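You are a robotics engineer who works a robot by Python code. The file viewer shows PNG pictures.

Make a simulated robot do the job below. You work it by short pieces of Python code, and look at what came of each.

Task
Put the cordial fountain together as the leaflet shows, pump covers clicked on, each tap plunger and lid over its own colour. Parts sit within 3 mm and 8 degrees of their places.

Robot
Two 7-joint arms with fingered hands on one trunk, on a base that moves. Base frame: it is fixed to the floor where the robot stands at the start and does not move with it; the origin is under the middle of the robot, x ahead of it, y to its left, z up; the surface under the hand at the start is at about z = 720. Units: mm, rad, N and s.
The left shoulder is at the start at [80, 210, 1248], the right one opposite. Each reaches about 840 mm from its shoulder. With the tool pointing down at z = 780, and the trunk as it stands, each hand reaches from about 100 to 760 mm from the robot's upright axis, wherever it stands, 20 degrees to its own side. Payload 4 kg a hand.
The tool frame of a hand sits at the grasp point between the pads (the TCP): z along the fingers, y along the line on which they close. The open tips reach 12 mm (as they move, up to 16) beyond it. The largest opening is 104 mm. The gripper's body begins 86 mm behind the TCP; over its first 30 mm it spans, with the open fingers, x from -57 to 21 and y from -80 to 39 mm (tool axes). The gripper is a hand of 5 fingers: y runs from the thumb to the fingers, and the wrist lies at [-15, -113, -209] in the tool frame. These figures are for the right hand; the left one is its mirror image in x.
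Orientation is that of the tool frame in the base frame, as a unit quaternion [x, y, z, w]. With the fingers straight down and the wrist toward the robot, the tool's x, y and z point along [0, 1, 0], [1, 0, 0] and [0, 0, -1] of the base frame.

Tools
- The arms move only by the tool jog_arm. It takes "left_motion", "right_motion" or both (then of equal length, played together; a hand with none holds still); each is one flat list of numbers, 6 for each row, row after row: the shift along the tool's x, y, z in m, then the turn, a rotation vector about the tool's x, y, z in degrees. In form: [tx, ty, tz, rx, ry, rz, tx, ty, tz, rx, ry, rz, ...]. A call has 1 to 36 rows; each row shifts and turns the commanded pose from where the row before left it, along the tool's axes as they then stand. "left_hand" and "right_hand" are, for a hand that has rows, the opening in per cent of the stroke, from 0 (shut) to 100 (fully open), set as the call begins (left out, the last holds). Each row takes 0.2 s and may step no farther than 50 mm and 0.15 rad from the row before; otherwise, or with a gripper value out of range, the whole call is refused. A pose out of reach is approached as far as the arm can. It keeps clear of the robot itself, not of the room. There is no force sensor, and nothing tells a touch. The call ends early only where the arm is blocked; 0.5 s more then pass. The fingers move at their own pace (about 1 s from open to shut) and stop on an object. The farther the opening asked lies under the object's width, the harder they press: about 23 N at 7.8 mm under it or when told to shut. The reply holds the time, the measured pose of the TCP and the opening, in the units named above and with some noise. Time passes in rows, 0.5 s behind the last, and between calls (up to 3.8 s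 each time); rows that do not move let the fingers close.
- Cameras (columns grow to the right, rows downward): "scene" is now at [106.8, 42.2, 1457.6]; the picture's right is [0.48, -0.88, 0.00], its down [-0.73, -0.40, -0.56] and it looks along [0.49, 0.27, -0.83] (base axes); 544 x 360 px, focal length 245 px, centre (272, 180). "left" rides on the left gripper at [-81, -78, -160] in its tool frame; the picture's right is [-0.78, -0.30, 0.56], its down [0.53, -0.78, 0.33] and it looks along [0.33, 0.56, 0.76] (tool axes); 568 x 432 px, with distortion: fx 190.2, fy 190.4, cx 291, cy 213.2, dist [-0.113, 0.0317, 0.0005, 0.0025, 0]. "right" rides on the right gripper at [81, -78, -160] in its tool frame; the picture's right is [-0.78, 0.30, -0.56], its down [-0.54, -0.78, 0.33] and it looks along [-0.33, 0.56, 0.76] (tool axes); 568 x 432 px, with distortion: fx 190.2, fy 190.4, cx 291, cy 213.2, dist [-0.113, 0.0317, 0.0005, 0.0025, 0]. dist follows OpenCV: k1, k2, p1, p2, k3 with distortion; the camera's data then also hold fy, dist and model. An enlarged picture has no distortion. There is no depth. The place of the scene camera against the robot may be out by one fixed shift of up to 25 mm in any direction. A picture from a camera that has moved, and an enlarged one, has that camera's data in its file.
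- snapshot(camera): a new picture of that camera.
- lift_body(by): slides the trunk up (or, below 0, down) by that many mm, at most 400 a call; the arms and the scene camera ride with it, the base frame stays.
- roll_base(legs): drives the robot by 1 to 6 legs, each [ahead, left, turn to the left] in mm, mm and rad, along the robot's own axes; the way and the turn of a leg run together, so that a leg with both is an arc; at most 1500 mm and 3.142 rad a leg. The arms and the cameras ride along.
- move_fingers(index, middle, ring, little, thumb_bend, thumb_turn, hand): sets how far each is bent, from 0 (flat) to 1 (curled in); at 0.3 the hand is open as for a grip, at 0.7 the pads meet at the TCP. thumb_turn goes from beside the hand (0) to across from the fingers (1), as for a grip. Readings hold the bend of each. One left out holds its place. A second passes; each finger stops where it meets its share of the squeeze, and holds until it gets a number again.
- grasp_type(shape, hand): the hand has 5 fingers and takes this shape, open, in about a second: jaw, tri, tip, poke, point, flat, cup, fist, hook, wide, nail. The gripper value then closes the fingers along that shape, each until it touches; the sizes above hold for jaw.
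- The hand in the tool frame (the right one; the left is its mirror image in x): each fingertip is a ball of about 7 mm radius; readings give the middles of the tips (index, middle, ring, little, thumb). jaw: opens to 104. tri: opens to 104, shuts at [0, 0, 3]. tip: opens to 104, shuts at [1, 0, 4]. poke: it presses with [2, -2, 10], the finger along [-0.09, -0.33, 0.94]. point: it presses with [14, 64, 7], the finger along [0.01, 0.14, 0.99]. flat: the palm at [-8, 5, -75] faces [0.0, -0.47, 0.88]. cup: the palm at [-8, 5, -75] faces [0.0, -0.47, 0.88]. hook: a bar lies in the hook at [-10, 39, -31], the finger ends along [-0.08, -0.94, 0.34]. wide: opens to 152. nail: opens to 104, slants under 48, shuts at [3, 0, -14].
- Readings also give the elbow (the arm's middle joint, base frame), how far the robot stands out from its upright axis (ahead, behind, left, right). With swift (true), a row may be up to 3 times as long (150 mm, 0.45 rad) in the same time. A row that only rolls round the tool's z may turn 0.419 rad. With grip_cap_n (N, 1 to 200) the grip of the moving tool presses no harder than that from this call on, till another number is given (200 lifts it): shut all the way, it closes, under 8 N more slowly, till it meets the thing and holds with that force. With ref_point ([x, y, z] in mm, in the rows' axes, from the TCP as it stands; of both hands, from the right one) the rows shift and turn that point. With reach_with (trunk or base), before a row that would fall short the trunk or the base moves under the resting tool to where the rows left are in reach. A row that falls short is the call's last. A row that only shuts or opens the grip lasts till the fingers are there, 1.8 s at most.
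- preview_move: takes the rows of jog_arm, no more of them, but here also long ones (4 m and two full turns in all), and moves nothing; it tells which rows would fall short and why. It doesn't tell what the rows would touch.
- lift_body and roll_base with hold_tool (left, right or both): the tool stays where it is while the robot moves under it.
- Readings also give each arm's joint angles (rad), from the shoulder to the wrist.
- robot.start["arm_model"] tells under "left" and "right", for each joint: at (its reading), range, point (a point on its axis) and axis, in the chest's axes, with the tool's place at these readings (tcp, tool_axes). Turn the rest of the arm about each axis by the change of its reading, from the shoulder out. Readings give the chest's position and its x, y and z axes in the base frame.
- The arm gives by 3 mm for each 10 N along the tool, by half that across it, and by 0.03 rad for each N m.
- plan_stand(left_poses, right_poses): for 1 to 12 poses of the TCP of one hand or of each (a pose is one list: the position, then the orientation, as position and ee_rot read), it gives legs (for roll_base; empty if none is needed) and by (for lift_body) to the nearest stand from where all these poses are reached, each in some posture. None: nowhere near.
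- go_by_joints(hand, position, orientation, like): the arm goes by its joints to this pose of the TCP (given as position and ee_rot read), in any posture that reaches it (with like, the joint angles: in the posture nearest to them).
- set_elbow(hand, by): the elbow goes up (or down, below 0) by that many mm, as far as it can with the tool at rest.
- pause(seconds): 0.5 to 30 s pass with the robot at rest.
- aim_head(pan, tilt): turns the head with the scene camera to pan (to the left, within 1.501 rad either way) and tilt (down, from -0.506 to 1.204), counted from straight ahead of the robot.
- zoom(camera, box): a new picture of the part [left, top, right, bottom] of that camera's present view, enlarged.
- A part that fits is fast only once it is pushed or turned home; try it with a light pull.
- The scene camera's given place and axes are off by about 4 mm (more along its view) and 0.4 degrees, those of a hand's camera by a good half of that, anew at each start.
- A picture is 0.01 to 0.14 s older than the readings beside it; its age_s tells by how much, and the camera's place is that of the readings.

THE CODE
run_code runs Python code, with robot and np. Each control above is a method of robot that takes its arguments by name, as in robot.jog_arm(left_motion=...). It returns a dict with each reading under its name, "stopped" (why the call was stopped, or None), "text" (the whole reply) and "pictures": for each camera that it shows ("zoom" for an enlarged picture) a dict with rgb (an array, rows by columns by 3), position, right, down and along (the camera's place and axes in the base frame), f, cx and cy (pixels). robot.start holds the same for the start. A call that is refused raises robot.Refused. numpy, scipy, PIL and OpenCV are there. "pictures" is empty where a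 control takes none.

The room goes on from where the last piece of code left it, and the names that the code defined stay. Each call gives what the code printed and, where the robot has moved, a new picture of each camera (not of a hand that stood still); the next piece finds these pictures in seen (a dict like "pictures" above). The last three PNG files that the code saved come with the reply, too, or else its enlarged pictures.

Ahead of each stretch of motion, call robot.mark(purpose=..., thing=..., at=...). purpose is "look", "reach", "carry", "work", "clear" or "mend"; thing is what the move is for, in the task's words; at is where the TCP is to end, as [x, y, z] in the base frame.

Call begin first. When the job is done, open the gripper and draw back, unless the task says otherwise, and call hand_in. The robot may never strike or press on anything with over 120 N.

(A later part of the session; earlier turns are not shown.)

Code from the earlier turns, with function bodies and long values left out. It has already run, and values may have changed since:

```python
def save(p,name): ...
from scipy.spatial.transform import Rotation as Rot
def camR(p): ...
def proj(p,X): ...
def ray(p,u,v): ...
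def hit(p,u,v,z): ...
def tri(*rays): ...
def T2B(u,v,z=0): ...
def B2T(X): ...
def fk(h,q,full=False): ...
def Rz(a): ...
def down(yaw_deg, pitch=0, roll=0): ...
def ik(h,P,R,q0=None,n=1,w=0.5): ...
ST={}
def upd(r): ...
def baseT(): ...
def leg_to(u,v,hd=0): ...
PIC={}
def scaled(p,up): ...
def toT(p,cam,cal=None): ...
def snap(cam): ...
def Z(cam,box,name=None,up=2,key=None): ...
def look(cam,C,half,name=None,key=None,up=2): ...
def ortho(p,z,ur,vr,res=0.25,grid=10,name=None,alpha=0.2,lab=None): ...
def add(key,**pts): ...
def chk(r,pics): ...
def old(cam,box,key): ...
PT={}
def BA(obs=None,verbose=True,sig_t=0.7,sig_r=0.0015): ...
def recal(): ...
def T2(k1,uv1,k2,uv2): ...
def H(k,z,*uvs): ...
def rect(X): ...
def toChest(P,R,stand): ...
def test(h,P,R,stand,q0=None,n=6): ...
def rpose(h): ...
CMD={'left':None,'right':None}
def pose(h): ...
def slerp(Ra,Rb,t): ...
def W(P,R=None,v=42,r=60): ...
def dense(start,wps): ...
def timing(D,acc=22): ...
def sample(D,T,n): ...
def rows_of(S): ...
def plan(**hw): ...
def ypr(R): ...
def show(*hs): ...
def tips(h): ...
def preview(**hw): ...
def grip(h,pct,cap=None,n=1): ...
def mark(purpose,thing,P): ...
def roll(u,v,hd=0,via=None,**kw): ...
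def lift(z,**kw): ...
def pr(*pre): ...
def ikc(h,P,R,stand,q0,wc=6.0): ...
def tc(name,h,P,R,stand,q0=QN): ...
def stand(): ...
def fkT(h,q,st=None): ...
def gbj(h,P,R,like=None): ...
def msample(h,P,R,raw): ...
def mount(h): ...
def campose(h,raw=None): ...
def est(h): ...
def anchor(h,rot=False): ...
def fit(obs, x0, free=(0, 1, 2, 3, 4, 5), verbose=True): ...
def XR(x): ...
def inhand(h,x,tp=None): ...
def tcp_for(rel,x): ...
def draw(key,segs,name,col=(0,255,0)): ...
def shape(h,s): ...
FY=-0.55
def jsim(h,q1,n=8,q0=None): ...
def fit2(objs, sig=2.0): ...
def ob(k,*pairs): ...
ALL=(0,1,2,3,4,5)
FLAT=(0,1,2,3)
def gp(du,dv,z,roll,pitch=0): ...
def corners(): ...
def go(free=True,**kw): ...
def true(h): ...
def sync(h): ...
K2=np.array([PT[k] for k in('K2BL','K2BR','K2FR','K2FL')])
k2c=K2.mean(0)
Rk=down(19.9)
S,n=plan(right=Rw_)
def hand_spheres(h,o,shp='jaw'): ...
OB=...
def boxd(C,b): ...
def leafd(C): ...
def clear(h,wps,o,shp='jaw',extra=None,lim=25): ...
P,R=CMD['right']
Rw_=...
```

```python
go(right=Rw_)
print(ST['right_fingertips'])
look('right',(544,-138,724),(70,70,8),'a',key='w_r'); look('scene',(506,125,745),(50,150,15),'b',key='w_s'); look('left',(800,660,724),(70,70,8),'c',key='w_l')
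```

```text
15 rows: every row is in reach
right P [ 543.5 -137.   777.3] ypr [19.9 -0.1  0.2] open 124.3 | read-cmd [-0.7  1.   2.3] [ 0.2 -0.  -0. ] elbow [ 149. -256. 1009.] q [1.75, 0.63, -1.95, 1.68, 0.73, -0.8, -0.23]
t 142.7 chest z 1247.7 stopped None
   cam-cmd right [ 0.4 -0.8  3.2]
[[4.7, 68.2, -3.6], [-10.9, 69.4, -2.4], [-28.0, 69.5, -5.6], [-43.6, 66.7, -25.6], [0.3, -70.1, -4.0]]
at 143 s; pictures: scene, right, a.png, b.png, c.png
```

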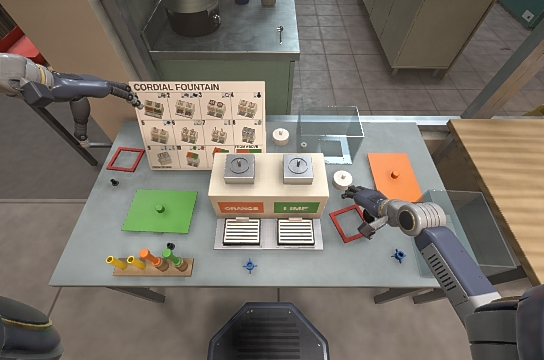

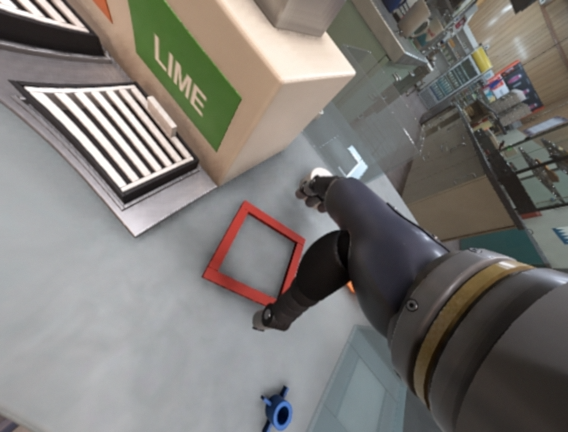

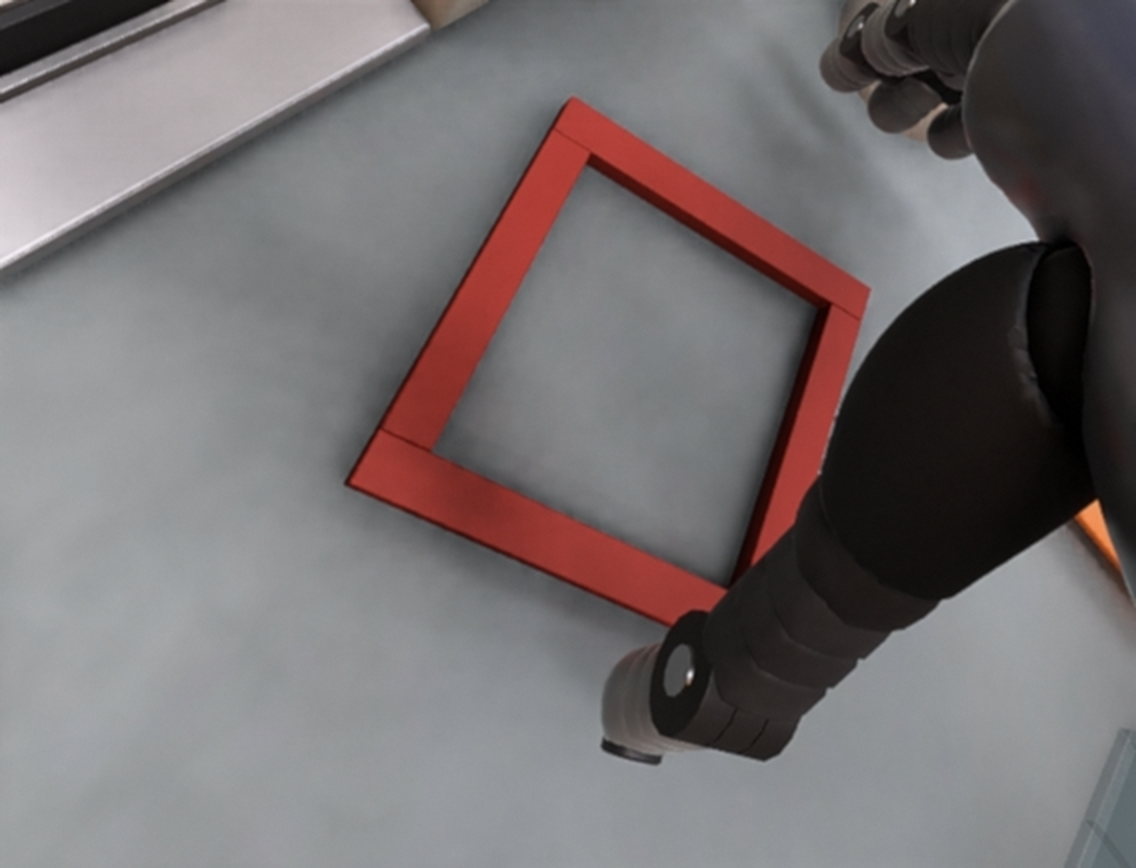

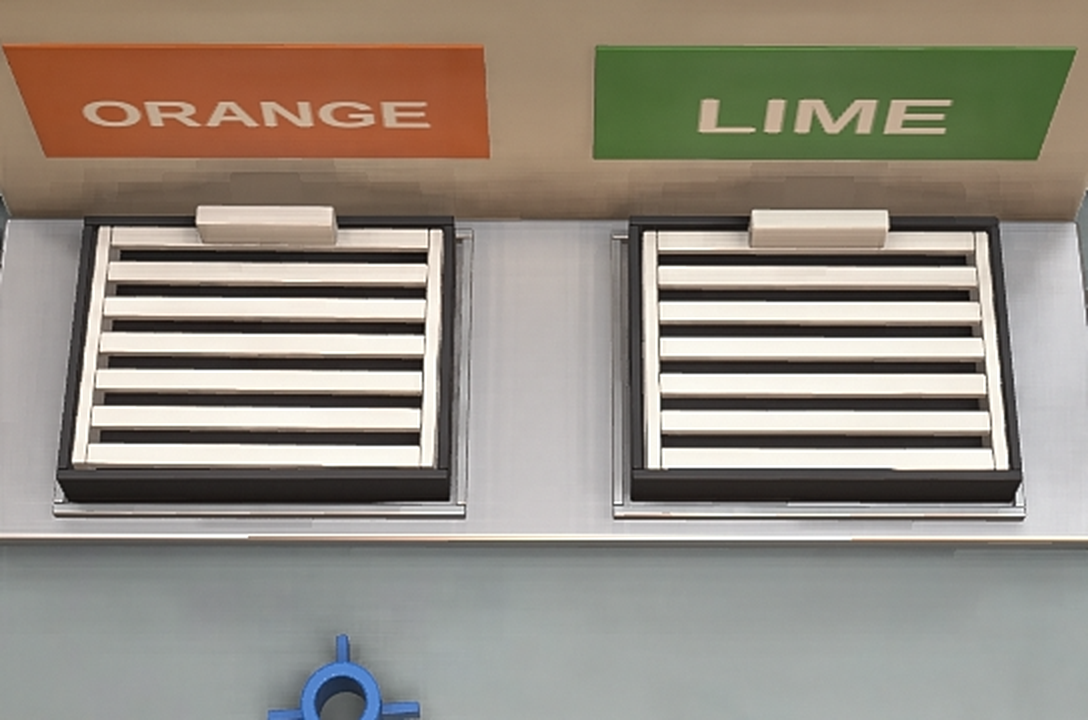

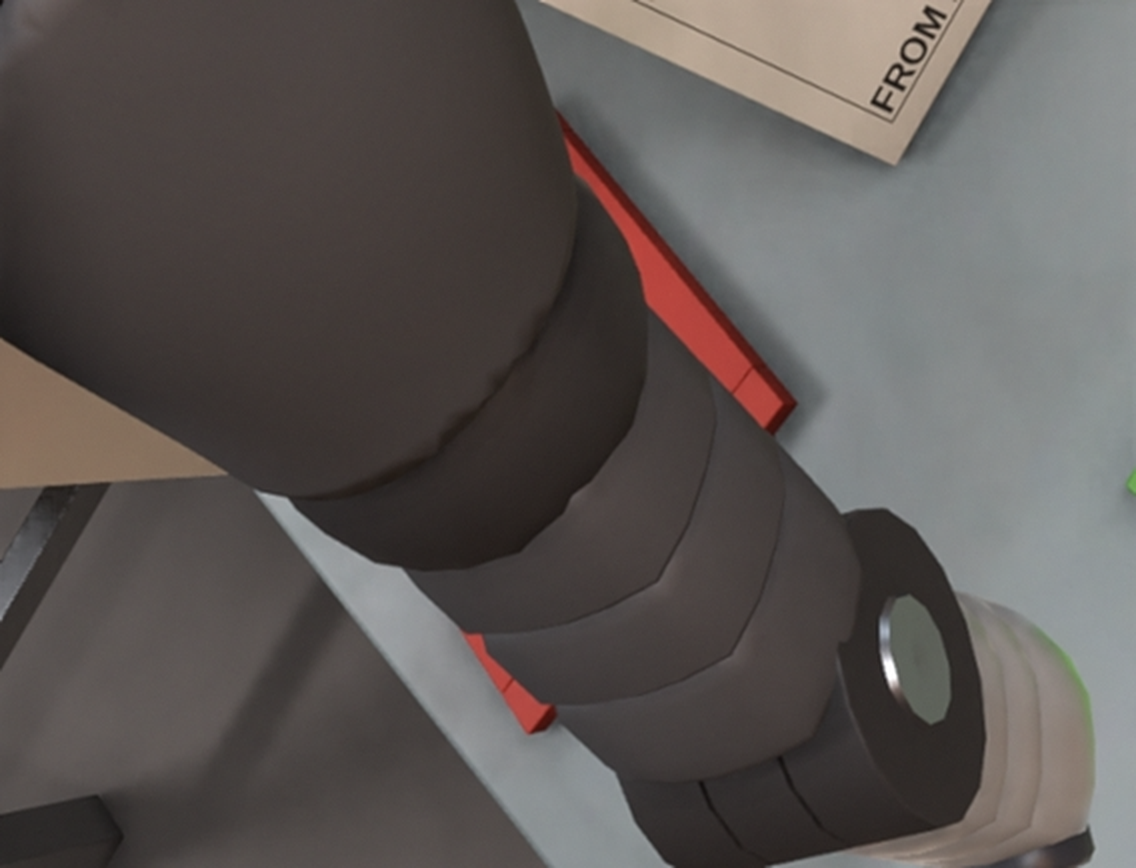

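```python
KO,KI=51.7,40
x=fit([('w_r',(KO,KO,0),(573,96)),('w_r',(KO,-KO,0),(871,289)),('w_r',(-KO,KO,0),(349,483)),('w_r',(KI,KI,0),(591,152)),('w_r',(KI,-KI,0),(830,303)),('w_r',(-KI,KI,0),(432,450))],[544,-138,725,20,0,0],free=FLAT)
rect(H('w_r',x[2],(573,96),(871,289),(830,303),(591,152))); rect(H('w_r',x[2],(591,152),(830,303),(432,450)))
p,R=XR(x)
for t in(4,5,6,7,8): print(t,proj(PIC['w_r'],p+R@[KI,-KI,-t]))
print(campose('right')[0],true('right')[0])
look('right',p+R@[KI,-KI,0],10,'a'); look('scene',p+R@[-KO,KO,0],15,'b')
```

```text
fit [ 543.  -138.4  728.1   20.1    0.     0. ] sd [0.3 0.2 0.8 0.2] res [2.0, 1.0, 1.0, 2.0, 0.0, 1.0]
 [[573.7, -72.4], [609.2, -169.2], [594.4, -162.0], [567.0, -86.6]] centre [ 586.1 -122.6] sides [103.1  16.4  80.3  15.7] ang [-69.9 154.  109.9  64.5]
 [[567.0, -86.6], [594.4, -162.0], [491.7, -114.4]] centre [ 551. -121.] sides [ 80.3 113.2  80.3] ang [-70.1 155.1  20.3]
4 [[822.1 306.4]]
5 [[820.1 307.1]]
6 [[818.1 307.9]]
7 [[816.2 308.6]]
8 [[814.2 309.3]]
[ 544.6 -138.8  778.2] [ 544.1 -138.   775.9]
at 143 s; pictures: a.png, b.png
```

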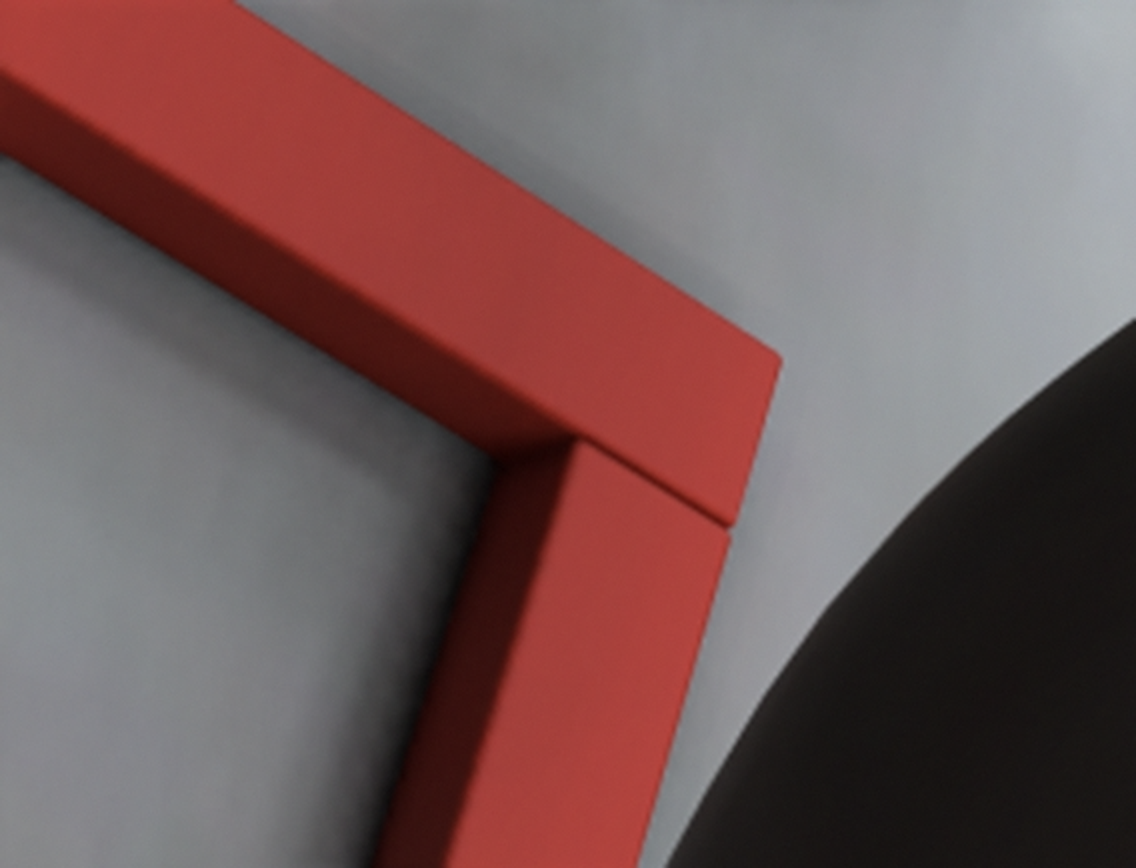

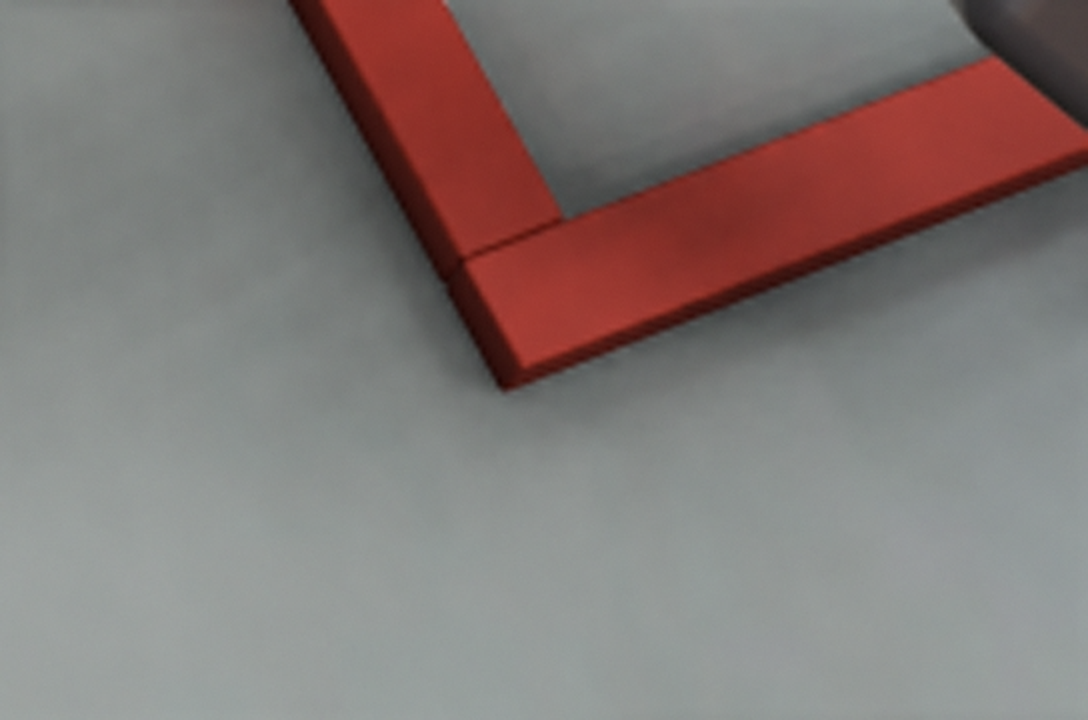

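```python
for t in(6,7,8): print(t,proj(PIC['a'],p+R@[KI,-KI,-t])-proj(PIC['a'],p+R@[KI,-KI,0]),(499-583,462-438))
d=p+R@[0,3,0]-campose('right')[0]; P,_=CMD['right']
Rk=down(x[3],0,2); Rk=Rk@Rot.from_euler('x',1.0,degrees=True).as_matrix()
T=np.array([[6,59,3.5],[-11,59,4.3],[-28,60,0],[0,-60,1.8]]); print((T@Rk.T)[:,2])
```

```text
6 [[-63.4  23.5]] (-84, 24)
7 [[-73.8  27.3]] (-84, 24)
8 [[-84.1  31.1]] (-84, 24)
[-4.3 -5.7 -2.  -0.8]
at 143 s; pictures: none, as the robot has not moved
```

```python
Rk=down(x[3],-1.2,2); print((T@Rk.T)[:,2])
dz=730.2-776.6
go(right=[W(P+[d[0],d[1],-25],Rk,v=12,r=5),W(P+[d[0],d[1],dz],Rk,v=8)],rg=75)
print(ST['right_fingertips'])
grip('right',0,cap=12,n=5)
mark('carry','gasket to the lime pump block',(630.6,45,890))
P,R=CMD['right']
go(right=[W(P+[0,0,16],v=4)],post=3)
print(ST['right_fingertips'])
look('right',(544,-138,740),(65,65,12),'a',key='w_r'); look('scene',(544,-138,740),(65,65,12),'b',key='w_s')
```

```text
[-2.1 -3.4  0.3 -3.1]
6 rows: every row is in reach
right P [ 541.1 -136.   729.7] ypr [20.3 -1.3  2. ] open 114.5 | read-cmd [-0.5 -1.2  1.1] [ 0.  -0.1  0.1] elbow [ 161. -277. 1026.] q [1.67, 0.71, -2.07, 1.52, 0.83, -0.56, -0.21]
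t 144.3 chest z 1248.4 stopped None
   cam-cmd right [ 0.4 -0.4  1.9]
[[6.5, 63.5, -0.3], [-10.5, 64.0, 0.5], [-27.7, 64.9, -2.1], [-43.4, 62.1, -22.0], [0.1, -64.3, -0.3]]
right P [ 542.3 -134.7  731. ] ypr [20.3 -1.3  2. ] open 101.7 | read-cmd [0.8 0.1 2.4] [ 0.  -0.1  0.1] elbow [ 163. -278. 1025.] q [1.67, 0.71, -2.07, 1.52, 0.83, -0.56, -0.21]
t 145.8 chest z 1248.4 stopped None
[[5.8, 55.5, 4.3], [-11.1, 54.8, 3.7], [-26.6, 55.5, -0.4], [-42.7, 50.8, -16.4], [-0.2, -58.8, 2.4]]
5 rows: every row is in reach
right P [ 542.4 -133.3  745.1] ypr [20.3 -1.3  2. ] open 100.3 | read-cmd [0.9 1.5 0.5] [ 0.  -0.1  0.1] elbow [ 158. -280. 1025.] q [1.68, 0.72, -2.05, 1.57, 0.82, -0.6, -0.18]
t 147.5 chest z 1248.4 stopped None
   cam-cmd right [0.3 0.2 1.8]
[[5.7, 56.3, 3.8], [-11.0, 55.5, 4.0], [-28.1, 55.8, 0.2], [-42.7, 50.8, -16.4], [0.0, -58.2, 2.3]]
at 148 s; pictures: scene, right, a.png, b.png
```

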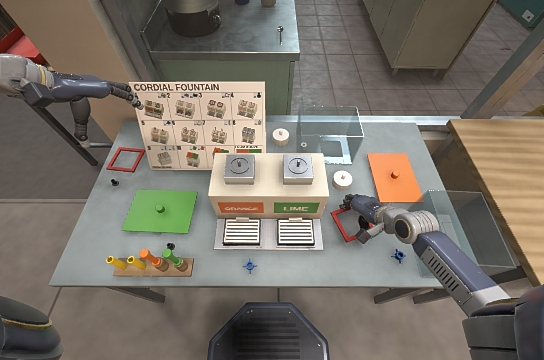

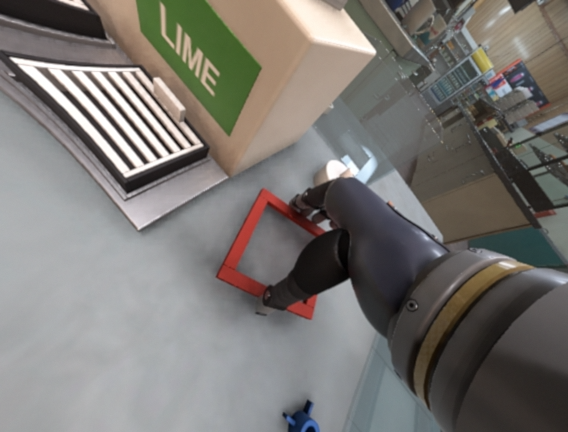

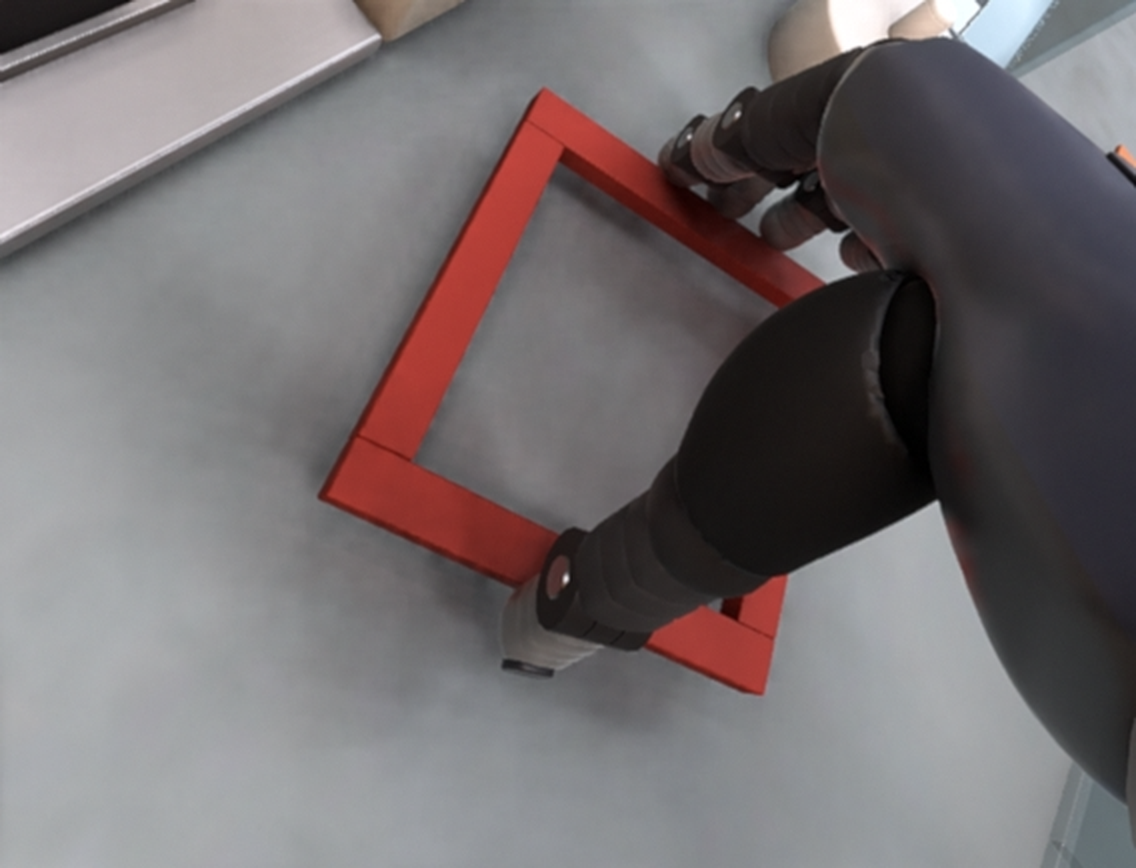

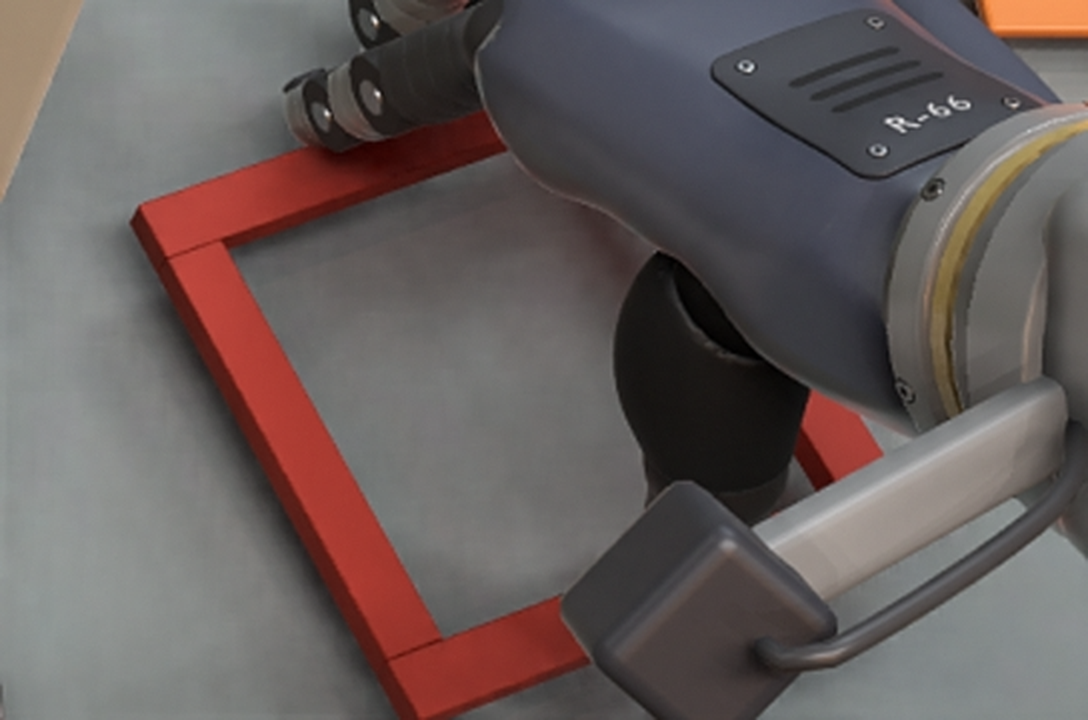

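```python
x=fit([('w_r',(KO,KO,0),(544,87)),('w_r',(-KO,KO,0),(323,498)),('w_r',(-KO,-KO,0),(764,694)),('w_r',(KI,KI,0),(564,148)),('w_r',(-KI,KI,0),(412,460)),('w_r',(-KI,-KI,0),(739,621))],[544,-138,742,20,0,0])
relK=inhand('right',x,campose('right')); print(relK[0])
plR=np.mean([PT[k] for k in('RBL','RBR','RFR','RFL')],0); plL=np.mean([PT[k] for k in('LBL','LBR','LFR','LFL')],0); print(plR,plL)
sync('right'); P,R=CMD['right']
A=tcp_for(relK,[plR[0],plR[1],930,FY,0,0]); print(A[0],ypr(A[1]))
Rw_=[W(P+[0,-5,60],v=25,r=40),W((590,-125,960),slerp(R,A[1],0.6),v=32,r=60),W(A[0]+[0,0,40],A[1],v=30,r=20),W(*A,v=12)]
ex=[(relK[0]+relK[1]@[a*KO,b*KO,-4],4) for a in(-1,0,1) for b in(-1,0,1) if a or b]
clear('right',Rw_,104,'wide',ex); preview(right=Rw_+[W(A[0]-[0,0,45],A[1])])
```

```text
fit [ 541.  -139.2  741.7   20.2   -1.5   -0.4] sd [0.4 0.3 0.6 0.2 1.  1. ] res [1.0, 2.0, 2.0, 1.0, 2.0, 3.0]
[-4.2 -2.5  4.5]
[631.1  44.8 913. ] [631.7 204.6 913.8]
[633.6  48.8 934.6] [-0.6  0.3  2.3]
  near platR 13 at [634.0, 49.0, 935.0] part [-4.0, -54.0, 9.0]
  near pinR 21 at [621.0, -0.0, 970.0] part [47.0, -3.0, 11.0]
18 rows: every row is in reach
at 148 s; pictures: scene
```

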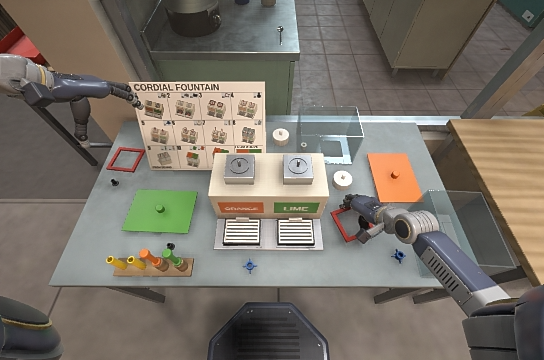

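```python
go(right=Rw_)
print(ST['right_fingertips'])
look('right',(631,45,920),(58,58,10),'a',key='x_r'); look('left',(631,45,920),(58,58,12),'b',key='x_l'); look('scene',(631,45,920),(58,58,12),'c',key='x_s')
```

```text
17 rows: every row is in reach
right P [633.6  49.  933.8] ypr [-0.8  0.3  2.5] open 93.7 | read-cmd [ 0.   0.2 -0.8] [ 0.3  0.  -0.2] elbow [ 382. -226. 1055.] q [0.59, 0.89, -1.4, 1.76, 0.39, -1.44, 1.01]
t 151.5 chest z 1247.7 stopped None
   cam-cmd right [ 0.2 -0.4 -0.2]
[[5.1, 43.0, 6.6], [-10.5, 48.8, 4.5], [-28.3, 51.6, 1.1], [-42.9, 50.3, -14.9], [-0.7, -43.8, 5.5]]
at 153 s; pictures: scene, right, a.png, b.png, c.png
```

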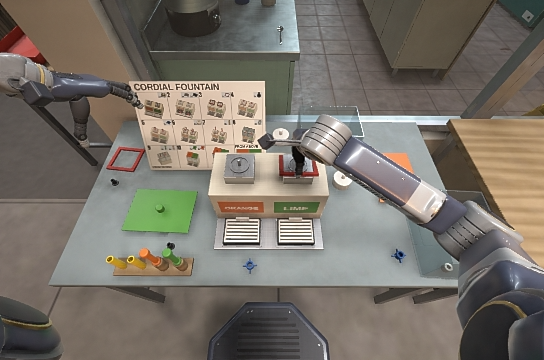

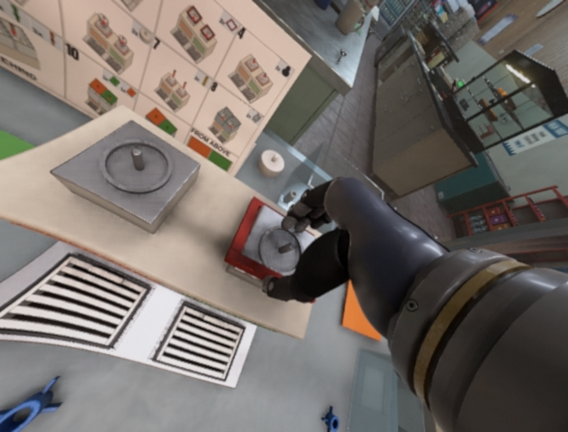

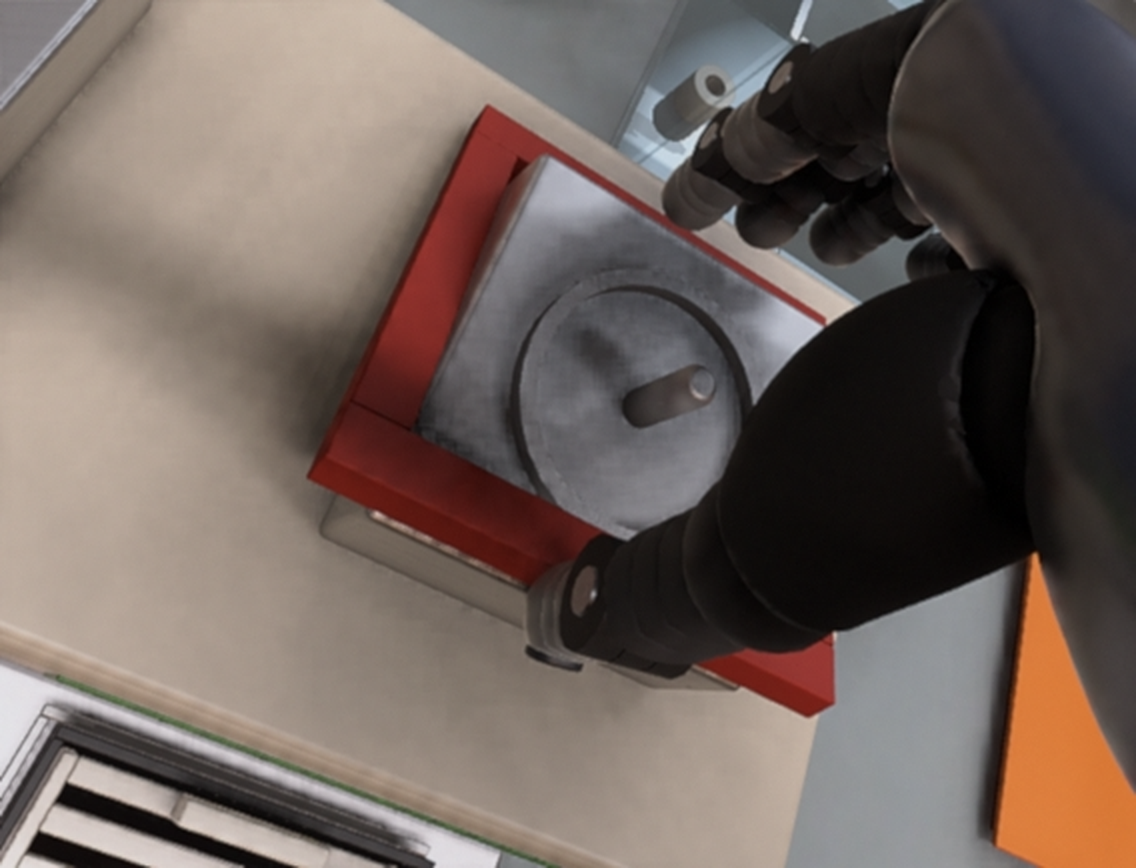

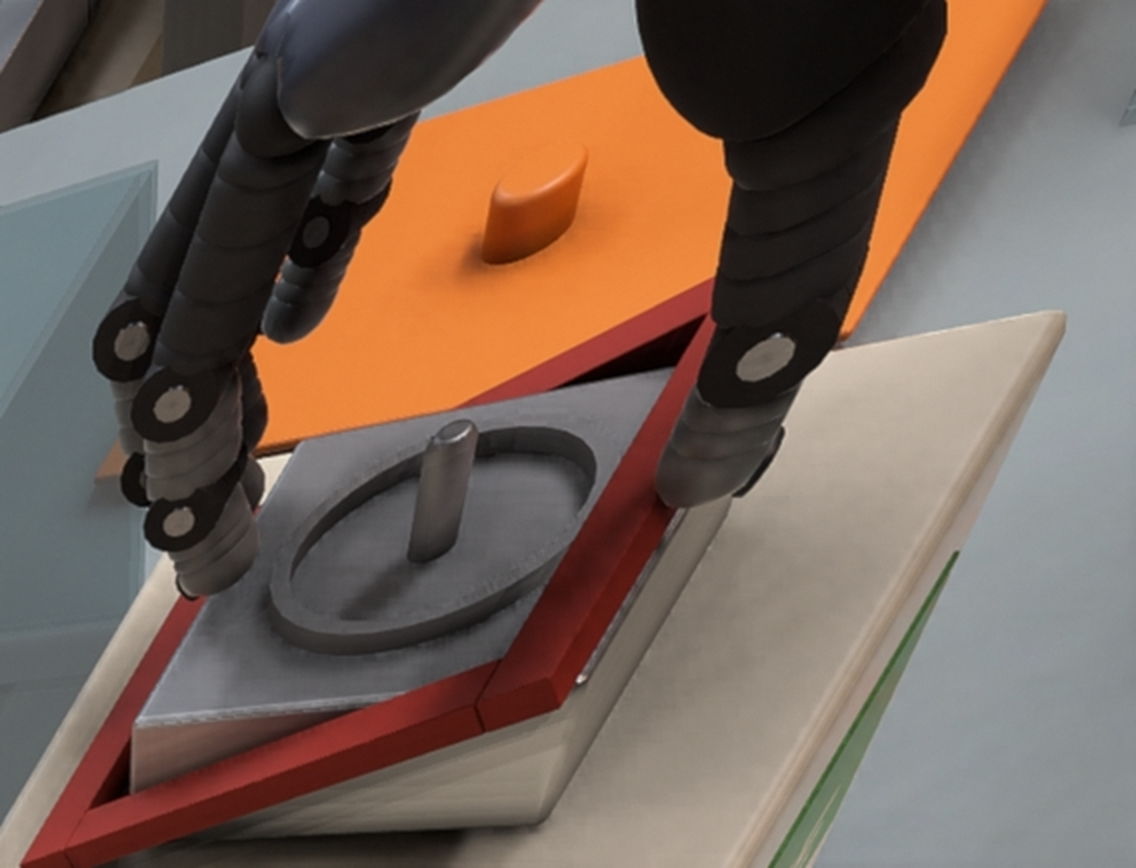

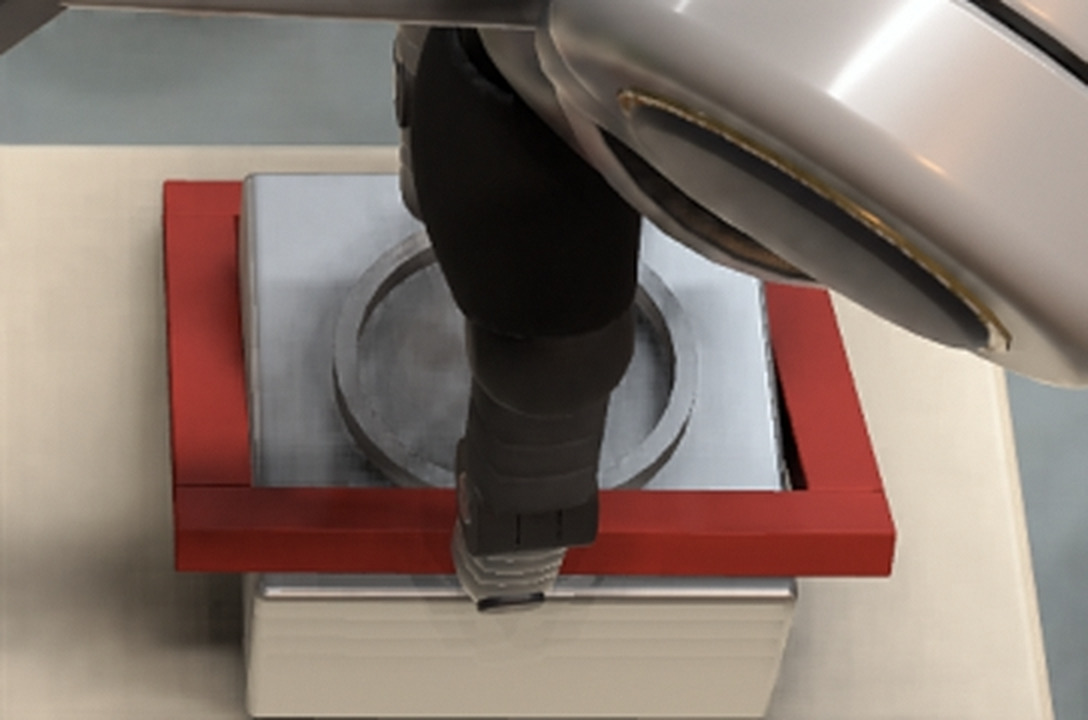

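```python
ok_=ob('x_r',((KO,KO,0),(486,104)),((-KO,KO,0),(326,455)),((-KO,KO,-8),(306,477)),((-KO,-KO,0),(835,704)),((-KO,-KO,-8),(814,717)),((-KI,KI,0),(413,428)))+\
    ob('x_l',((-KO,KO,0),(555,680)),((-KO,KO,-8),(561,707)),((-KI,KI,0),(503,658)),((KI,KI,0),(92,808)),((-KI,-KI,0),(706,315)))+\
    ob('x_s',((KO,KO,0),(164,182)),((-KO,KO,0),(174,528)),((-KO,KO,-8),(176,571)),((-KO,-KO,0),(896,534)),((-KO,-KO,-8),(891,577)),((-KI,KI,0),(250,485)),((-KI,-KI,0),(806,489)))
PH=39
op=ob('x_r',((PH,PH,0),(546,154)),((0,0,24.5),(700,383)),((-PH,PH,-34),(320,533)))+ob('x_l',((PH,PH,0),(134,722)),((PH,-PH,0),(299,441)),((0,0,24.5),(455,431)),((-PH,PH,-34),(543,824)))+\
   ob('x_s',((PH,PH,0),(250,174)),((-PH,PH,0),(259,594)),((-PH,-PH,0),(798,597)))
xk,xp=fit2([(ok_,[640,45,910,0,15,0],ALL),(op,[631,45,913,0,0,0],FLAT)])
pk,Rk_=XR(xk); pp,Rp=XR(xp)
for m in[(KO,0,0),(KO,0,-8),(KI,0,0),(KI,0,-8),(-KI,0,-8),(-KO,0,-8),(-KO,0,0)]: print(m,Rp.T@(Rk_@m+pk-pp))
upd(robot.pause(seconds=0.5)); print(ST['right_fingertips']); print((tips('right')-pp))
```

```text
fit [641.2  45.3 907.6  -0.8  22.8  -0.2]
fit [630.2  45.6 914.3  -0.4   0.    0. ]
res [0, 2, 2, 2, 5, 2, 5, 3, 3, 2, 2, 1, 1, 4, 2, 2, 4, 3, 1, 3, 0, 2, 4, 1, 2, 2, 2, 2] shifts {'x_r': [-2.0, 1.0, 0.7], 'x_l': [0.2, -1.1, 1.0], 'x_s': [1.8, 0.1, -1.7]}
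(51.7, 0, 0) [ 58.6  -0.5 -26.7]
(51.7, 0, -8) [ 55.5  -0.5 -34.1]
(40, 0, 0) [ 47.9  -0.5 -22.2]
(40, 0, -8) [ 44.8  -0.5 -29.6]
(-40, 0, -8) [-29.    0.1   1.4]
(-51.7, 0, -8) [-39.8   0.2   5.9]
(-51.7, 0, 0) [-36.7   0.2  13.3]
[[6.0, 25.7, 3.9], [-11.5, 31.5, 4.5], [-26.5, 34.3, 0.1], [-43.3, 32.9, -11.7], [-1.0, -37.4, 3.0]]
[[ 23.4   9.8  15.1]
 [ 29.   -7.7  13.6]
 [ 31.7 -22.9  17.3]
 [ 30.3 -40.3  28.3]
 [-39.8   3.3  16.3]]
at 156 s; pictures: scene
```

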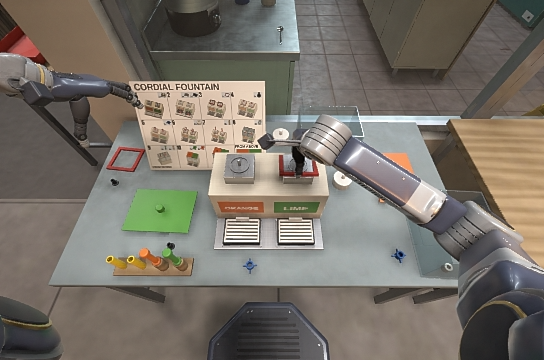

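```python
P,R=CMD['right']
mark('mend','gasket that slipped onto the lime block',pp+[-35,-30,12])
go(right=[W(P+[0,0,6],v=3,r=2),W(pp+[-30,-22,62],down(-0.5),v=15)],rg=62,grip_cap_n=200)
shape('right','tip')
look('right',(631,45,910),(58,58,15),'a',key='x_r'); look('left',(631,45,910),(58,58,18),'b',key='x_l')
```

```text
6 rows: every row is in reach
right P [600.2  23.3 975.7] ypr [-0.5  0.   0.3] open 93.3 | read-cmd [-0.  -0.3 -0.6] [0.3 0.  0. ] elbow [ 374. -245. 1067.] q [0.67, 0.94, -1.39, 1.96, 0.45, -1.61, 1.0]
t 158.3 chest z 1248.3 stopped None
   cam-cmd right [ 0.5 -1.2 -0.1]
tip 103.5 [[-0.7, 57.6, 2.7], [-10.6, -2.7, -44.9], [-24.9, -7.4, -52.3], [-35.9, -9.7, -56.0], [0.0, -60.1, 2.6]]
at 159 s; pictures: scene, right, a.png, b.png
```

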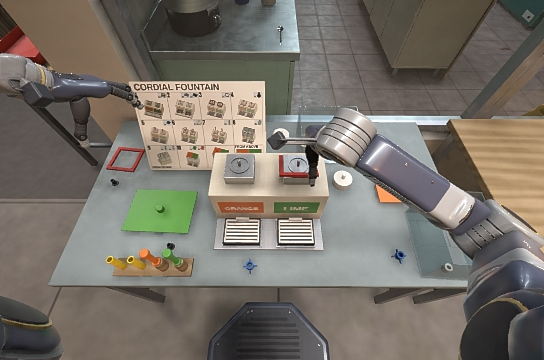

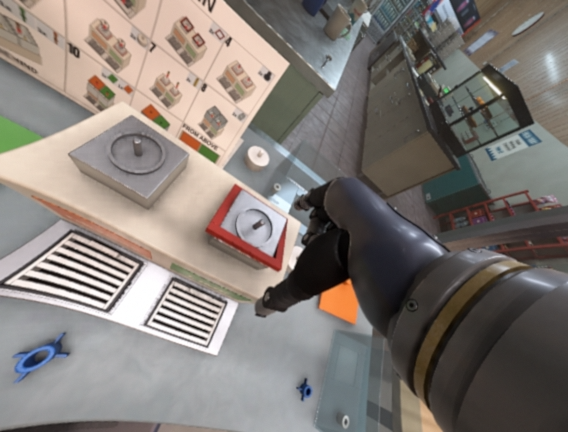

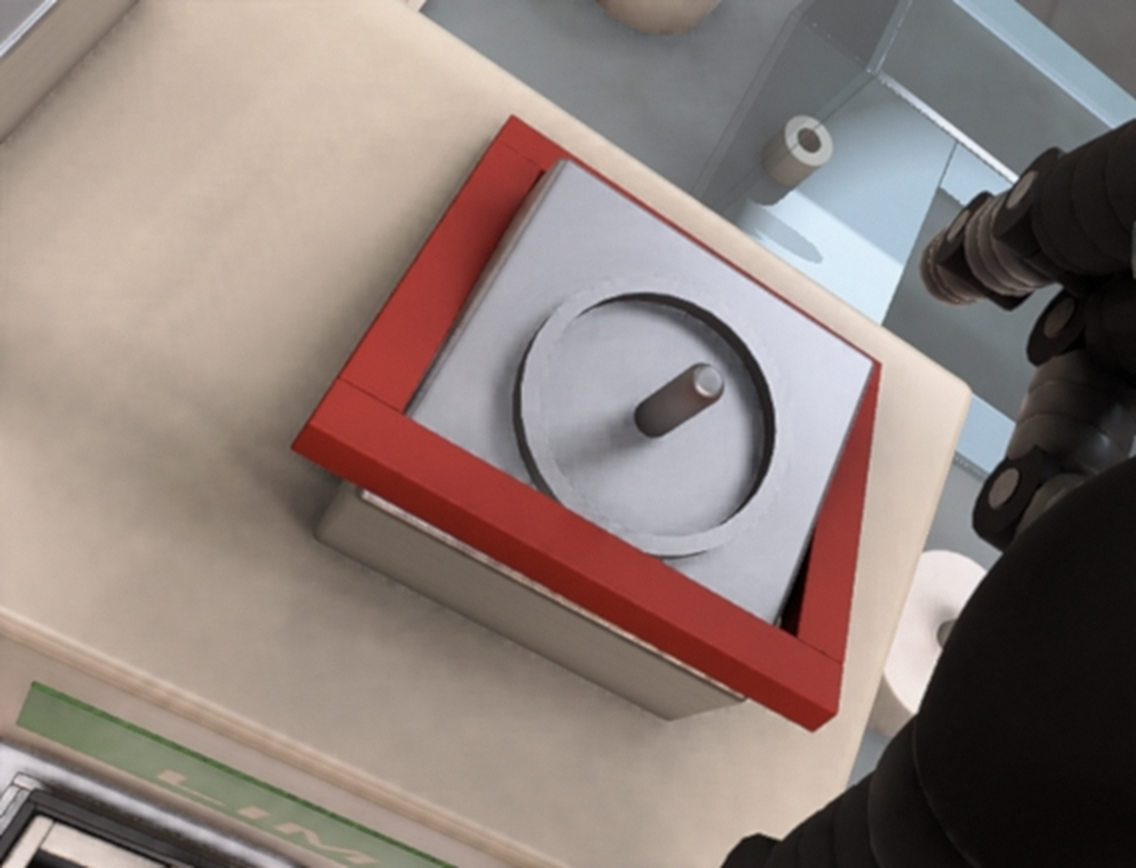

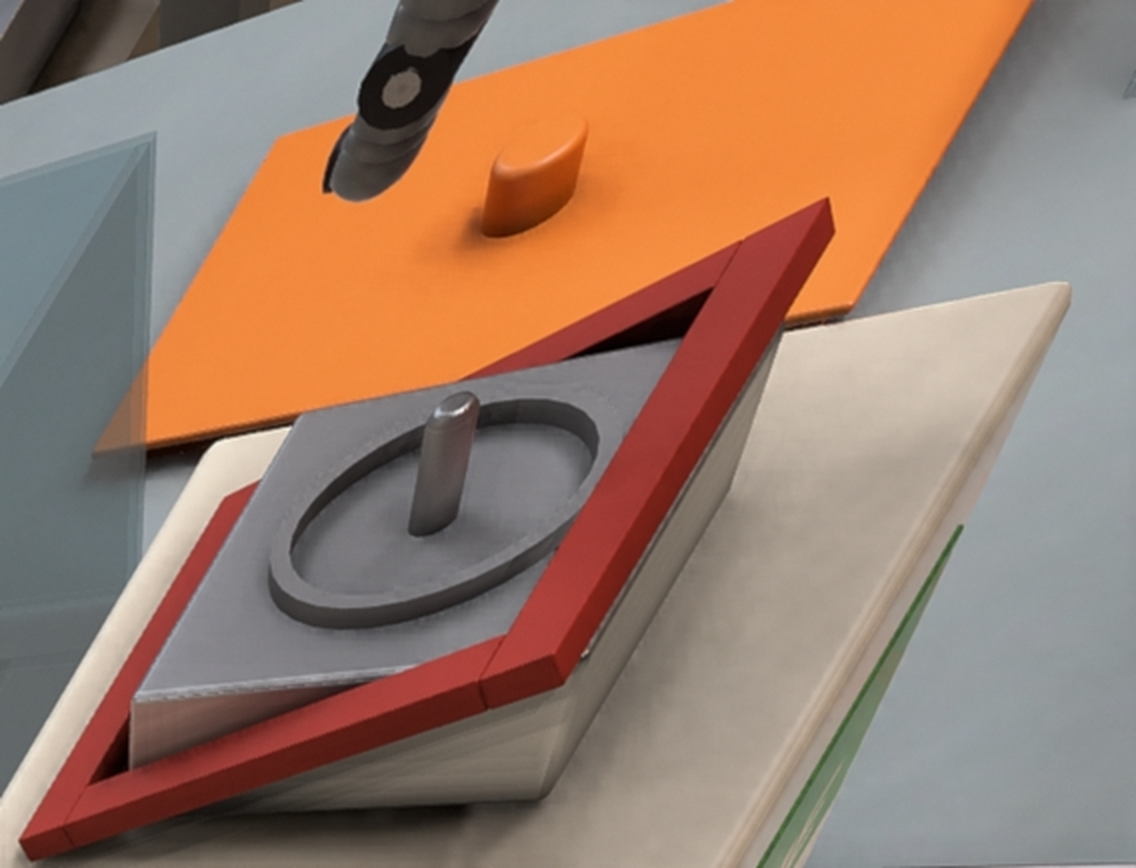

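```python
ok_=ob('x_r',((KO,KO,0),(512,114)),((-KO,KO,0),(306,424)),((-KO,KO,-8),(290,448)),((-KO,-KO,0),(838,713)),((-KO,-KO,-8),(815,732)),((-KI,KI,0),(404,414)),((-KI,-KI,0),(797,635)),((KO,-KO,0),(881,364)))+\
    ob('x_l',((-KO,KO,0),(556,654)),((-KO,KO,-8),(562,682)),((-KI,KI,0),(503,635)),((KO,KO,0),(20,841)),((-KO,-KO,0),(829,197)),((-KI,-KI,0),(712,290)))
op=ob('x_r',((PH,PH,0),(566,159)),((PH,-PH,0),(876,364)),((0,0,24.5),(708,382)),((-PH,PH,-34),(314,538)))+ob('x_l',((PH,PH,0),(134,698)),((PH,-PH,0),(300,414)),((0,0,24.5),(456,403)),((-PH,PH,-34),(543,798)))
xk,xp=fit2([(ok_,[640,45,910,0,15,0],ALL),(op,[631,45,913,0,0,0],FLAT)])
pk,Rk_=XR(xk); pp,Rp=XR(xp)
for m in[(-KI,0,0),(-KI,0,-8),(-KO,0,-8),(-KO,0,0)]: print(m,Rp.T@(Rk_@m+pk-pp))
def circ(c,r,z=None,n=48):
    a=np.linspace(0,2*np.pi,n+1); return np.c_[c[0]+r*np.cos(a),c[1]+r*np.sin(a),np.full(n+1,c[2] if z is None else z)]
draw('x_r',[circ(pp,29,pp[2]+5),circ(pp,25.5,pp[2]+5),circ(pp,29,pp[2]),circ(pp,3.5,pp[2])],'a')
print(campose('right')[0],true('right')[0])
```

```text
fit [642.2  44.8 905.9  -0.8  22.4  -0.1]
fit [631.5  44.9 913.1  -0.3   0.    0. ]
res [1, 3, 3, 1, 4, 2, 2, 1, 3, 5, 5, 0, 2, 2, 1, 1, 2, 1, 1, 2, 1, 2] shifts {'x_r': [-0.5, 0.7, -0.4], 'x_l': [0.5, -0.7, 0.4]}
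(-40, 0, 0) [-26.3   0.3   8. ]
(-40, 0, -8) [-29.3   0.3   0.6]
(-51.7, 0, -8) [-40.2   0.4   5.1]
(-51.7, 0, 0) [-37.1   0.4  12.5]
[600.7  22.5 976.2] [600.5  23.5 976.3]
at 159 s; pictures: a.png
```

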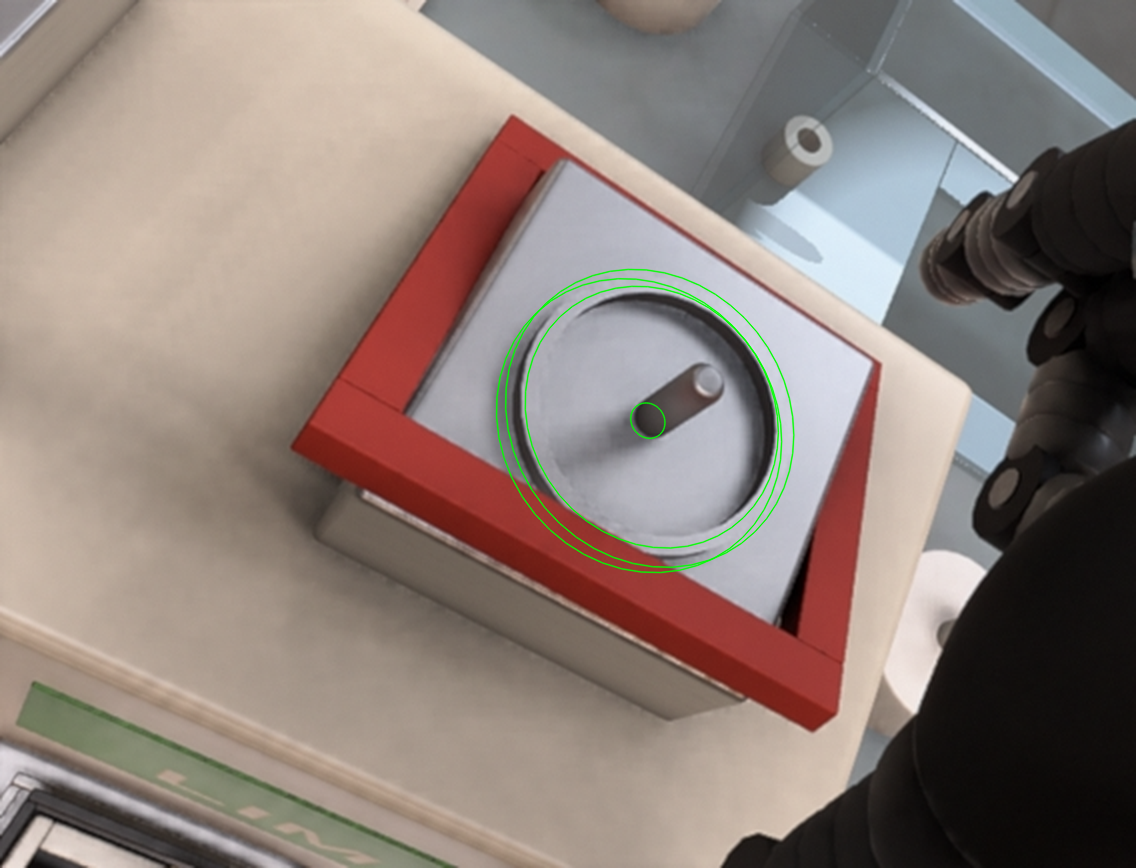

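```python
sync('right')
go(right=[W(pp+[-33.5,-29,45],v=6,r=3),W(pp+[-33.5,-29,25],v=5)],rg=20,pre=2)
print(ST['right_fingertips'])
look('right',pp+[-33,-29,12],(25,25,15),'a',key='x_r'); look('left',pp+[-33,-29,15],(25,25,20),'b',key='x_l')
t=np.array(ST['right_fingertips'])[[0,4]]@true('right')[1].T+true('right')[0]; print(t-pp,proj(PIC['x_r'],t),proj(PIC['x_l'],t))
```

```text
8 rows: every row is in reach
right P [597.7  17.7 939.5] ypr [-0.5  0.   0.3] open 22.1 | read-cmd [-0.4  1.8  1.4] [0.3 0.  0. ] elbow [ 354. -253. 1053.] q [0.75, 0.87, -1.5, 1.93, 0.36, -1.5, 1.0]
t 163.3 chest z 1248.5 stopped None
   cam-cmd right [-0.1  0.7  2.4]
[[1.3, 17.4, 3.5], [-9.0, -3.0, -46.4], [-25.8, -6.9, -55.1], [-36.6, -7.9, -61.7], [-0.4, -18.0, 2.9]]
[[-16.3 -27.7  22.1]
 [-51.7 -29.1  22.7]] [[703.  240.5]
 [586.1 631.4]] [[264.9 360. ]
 [689.8 250.3]]
at 163 s; pictures: scene, right, a.png, b.png
```

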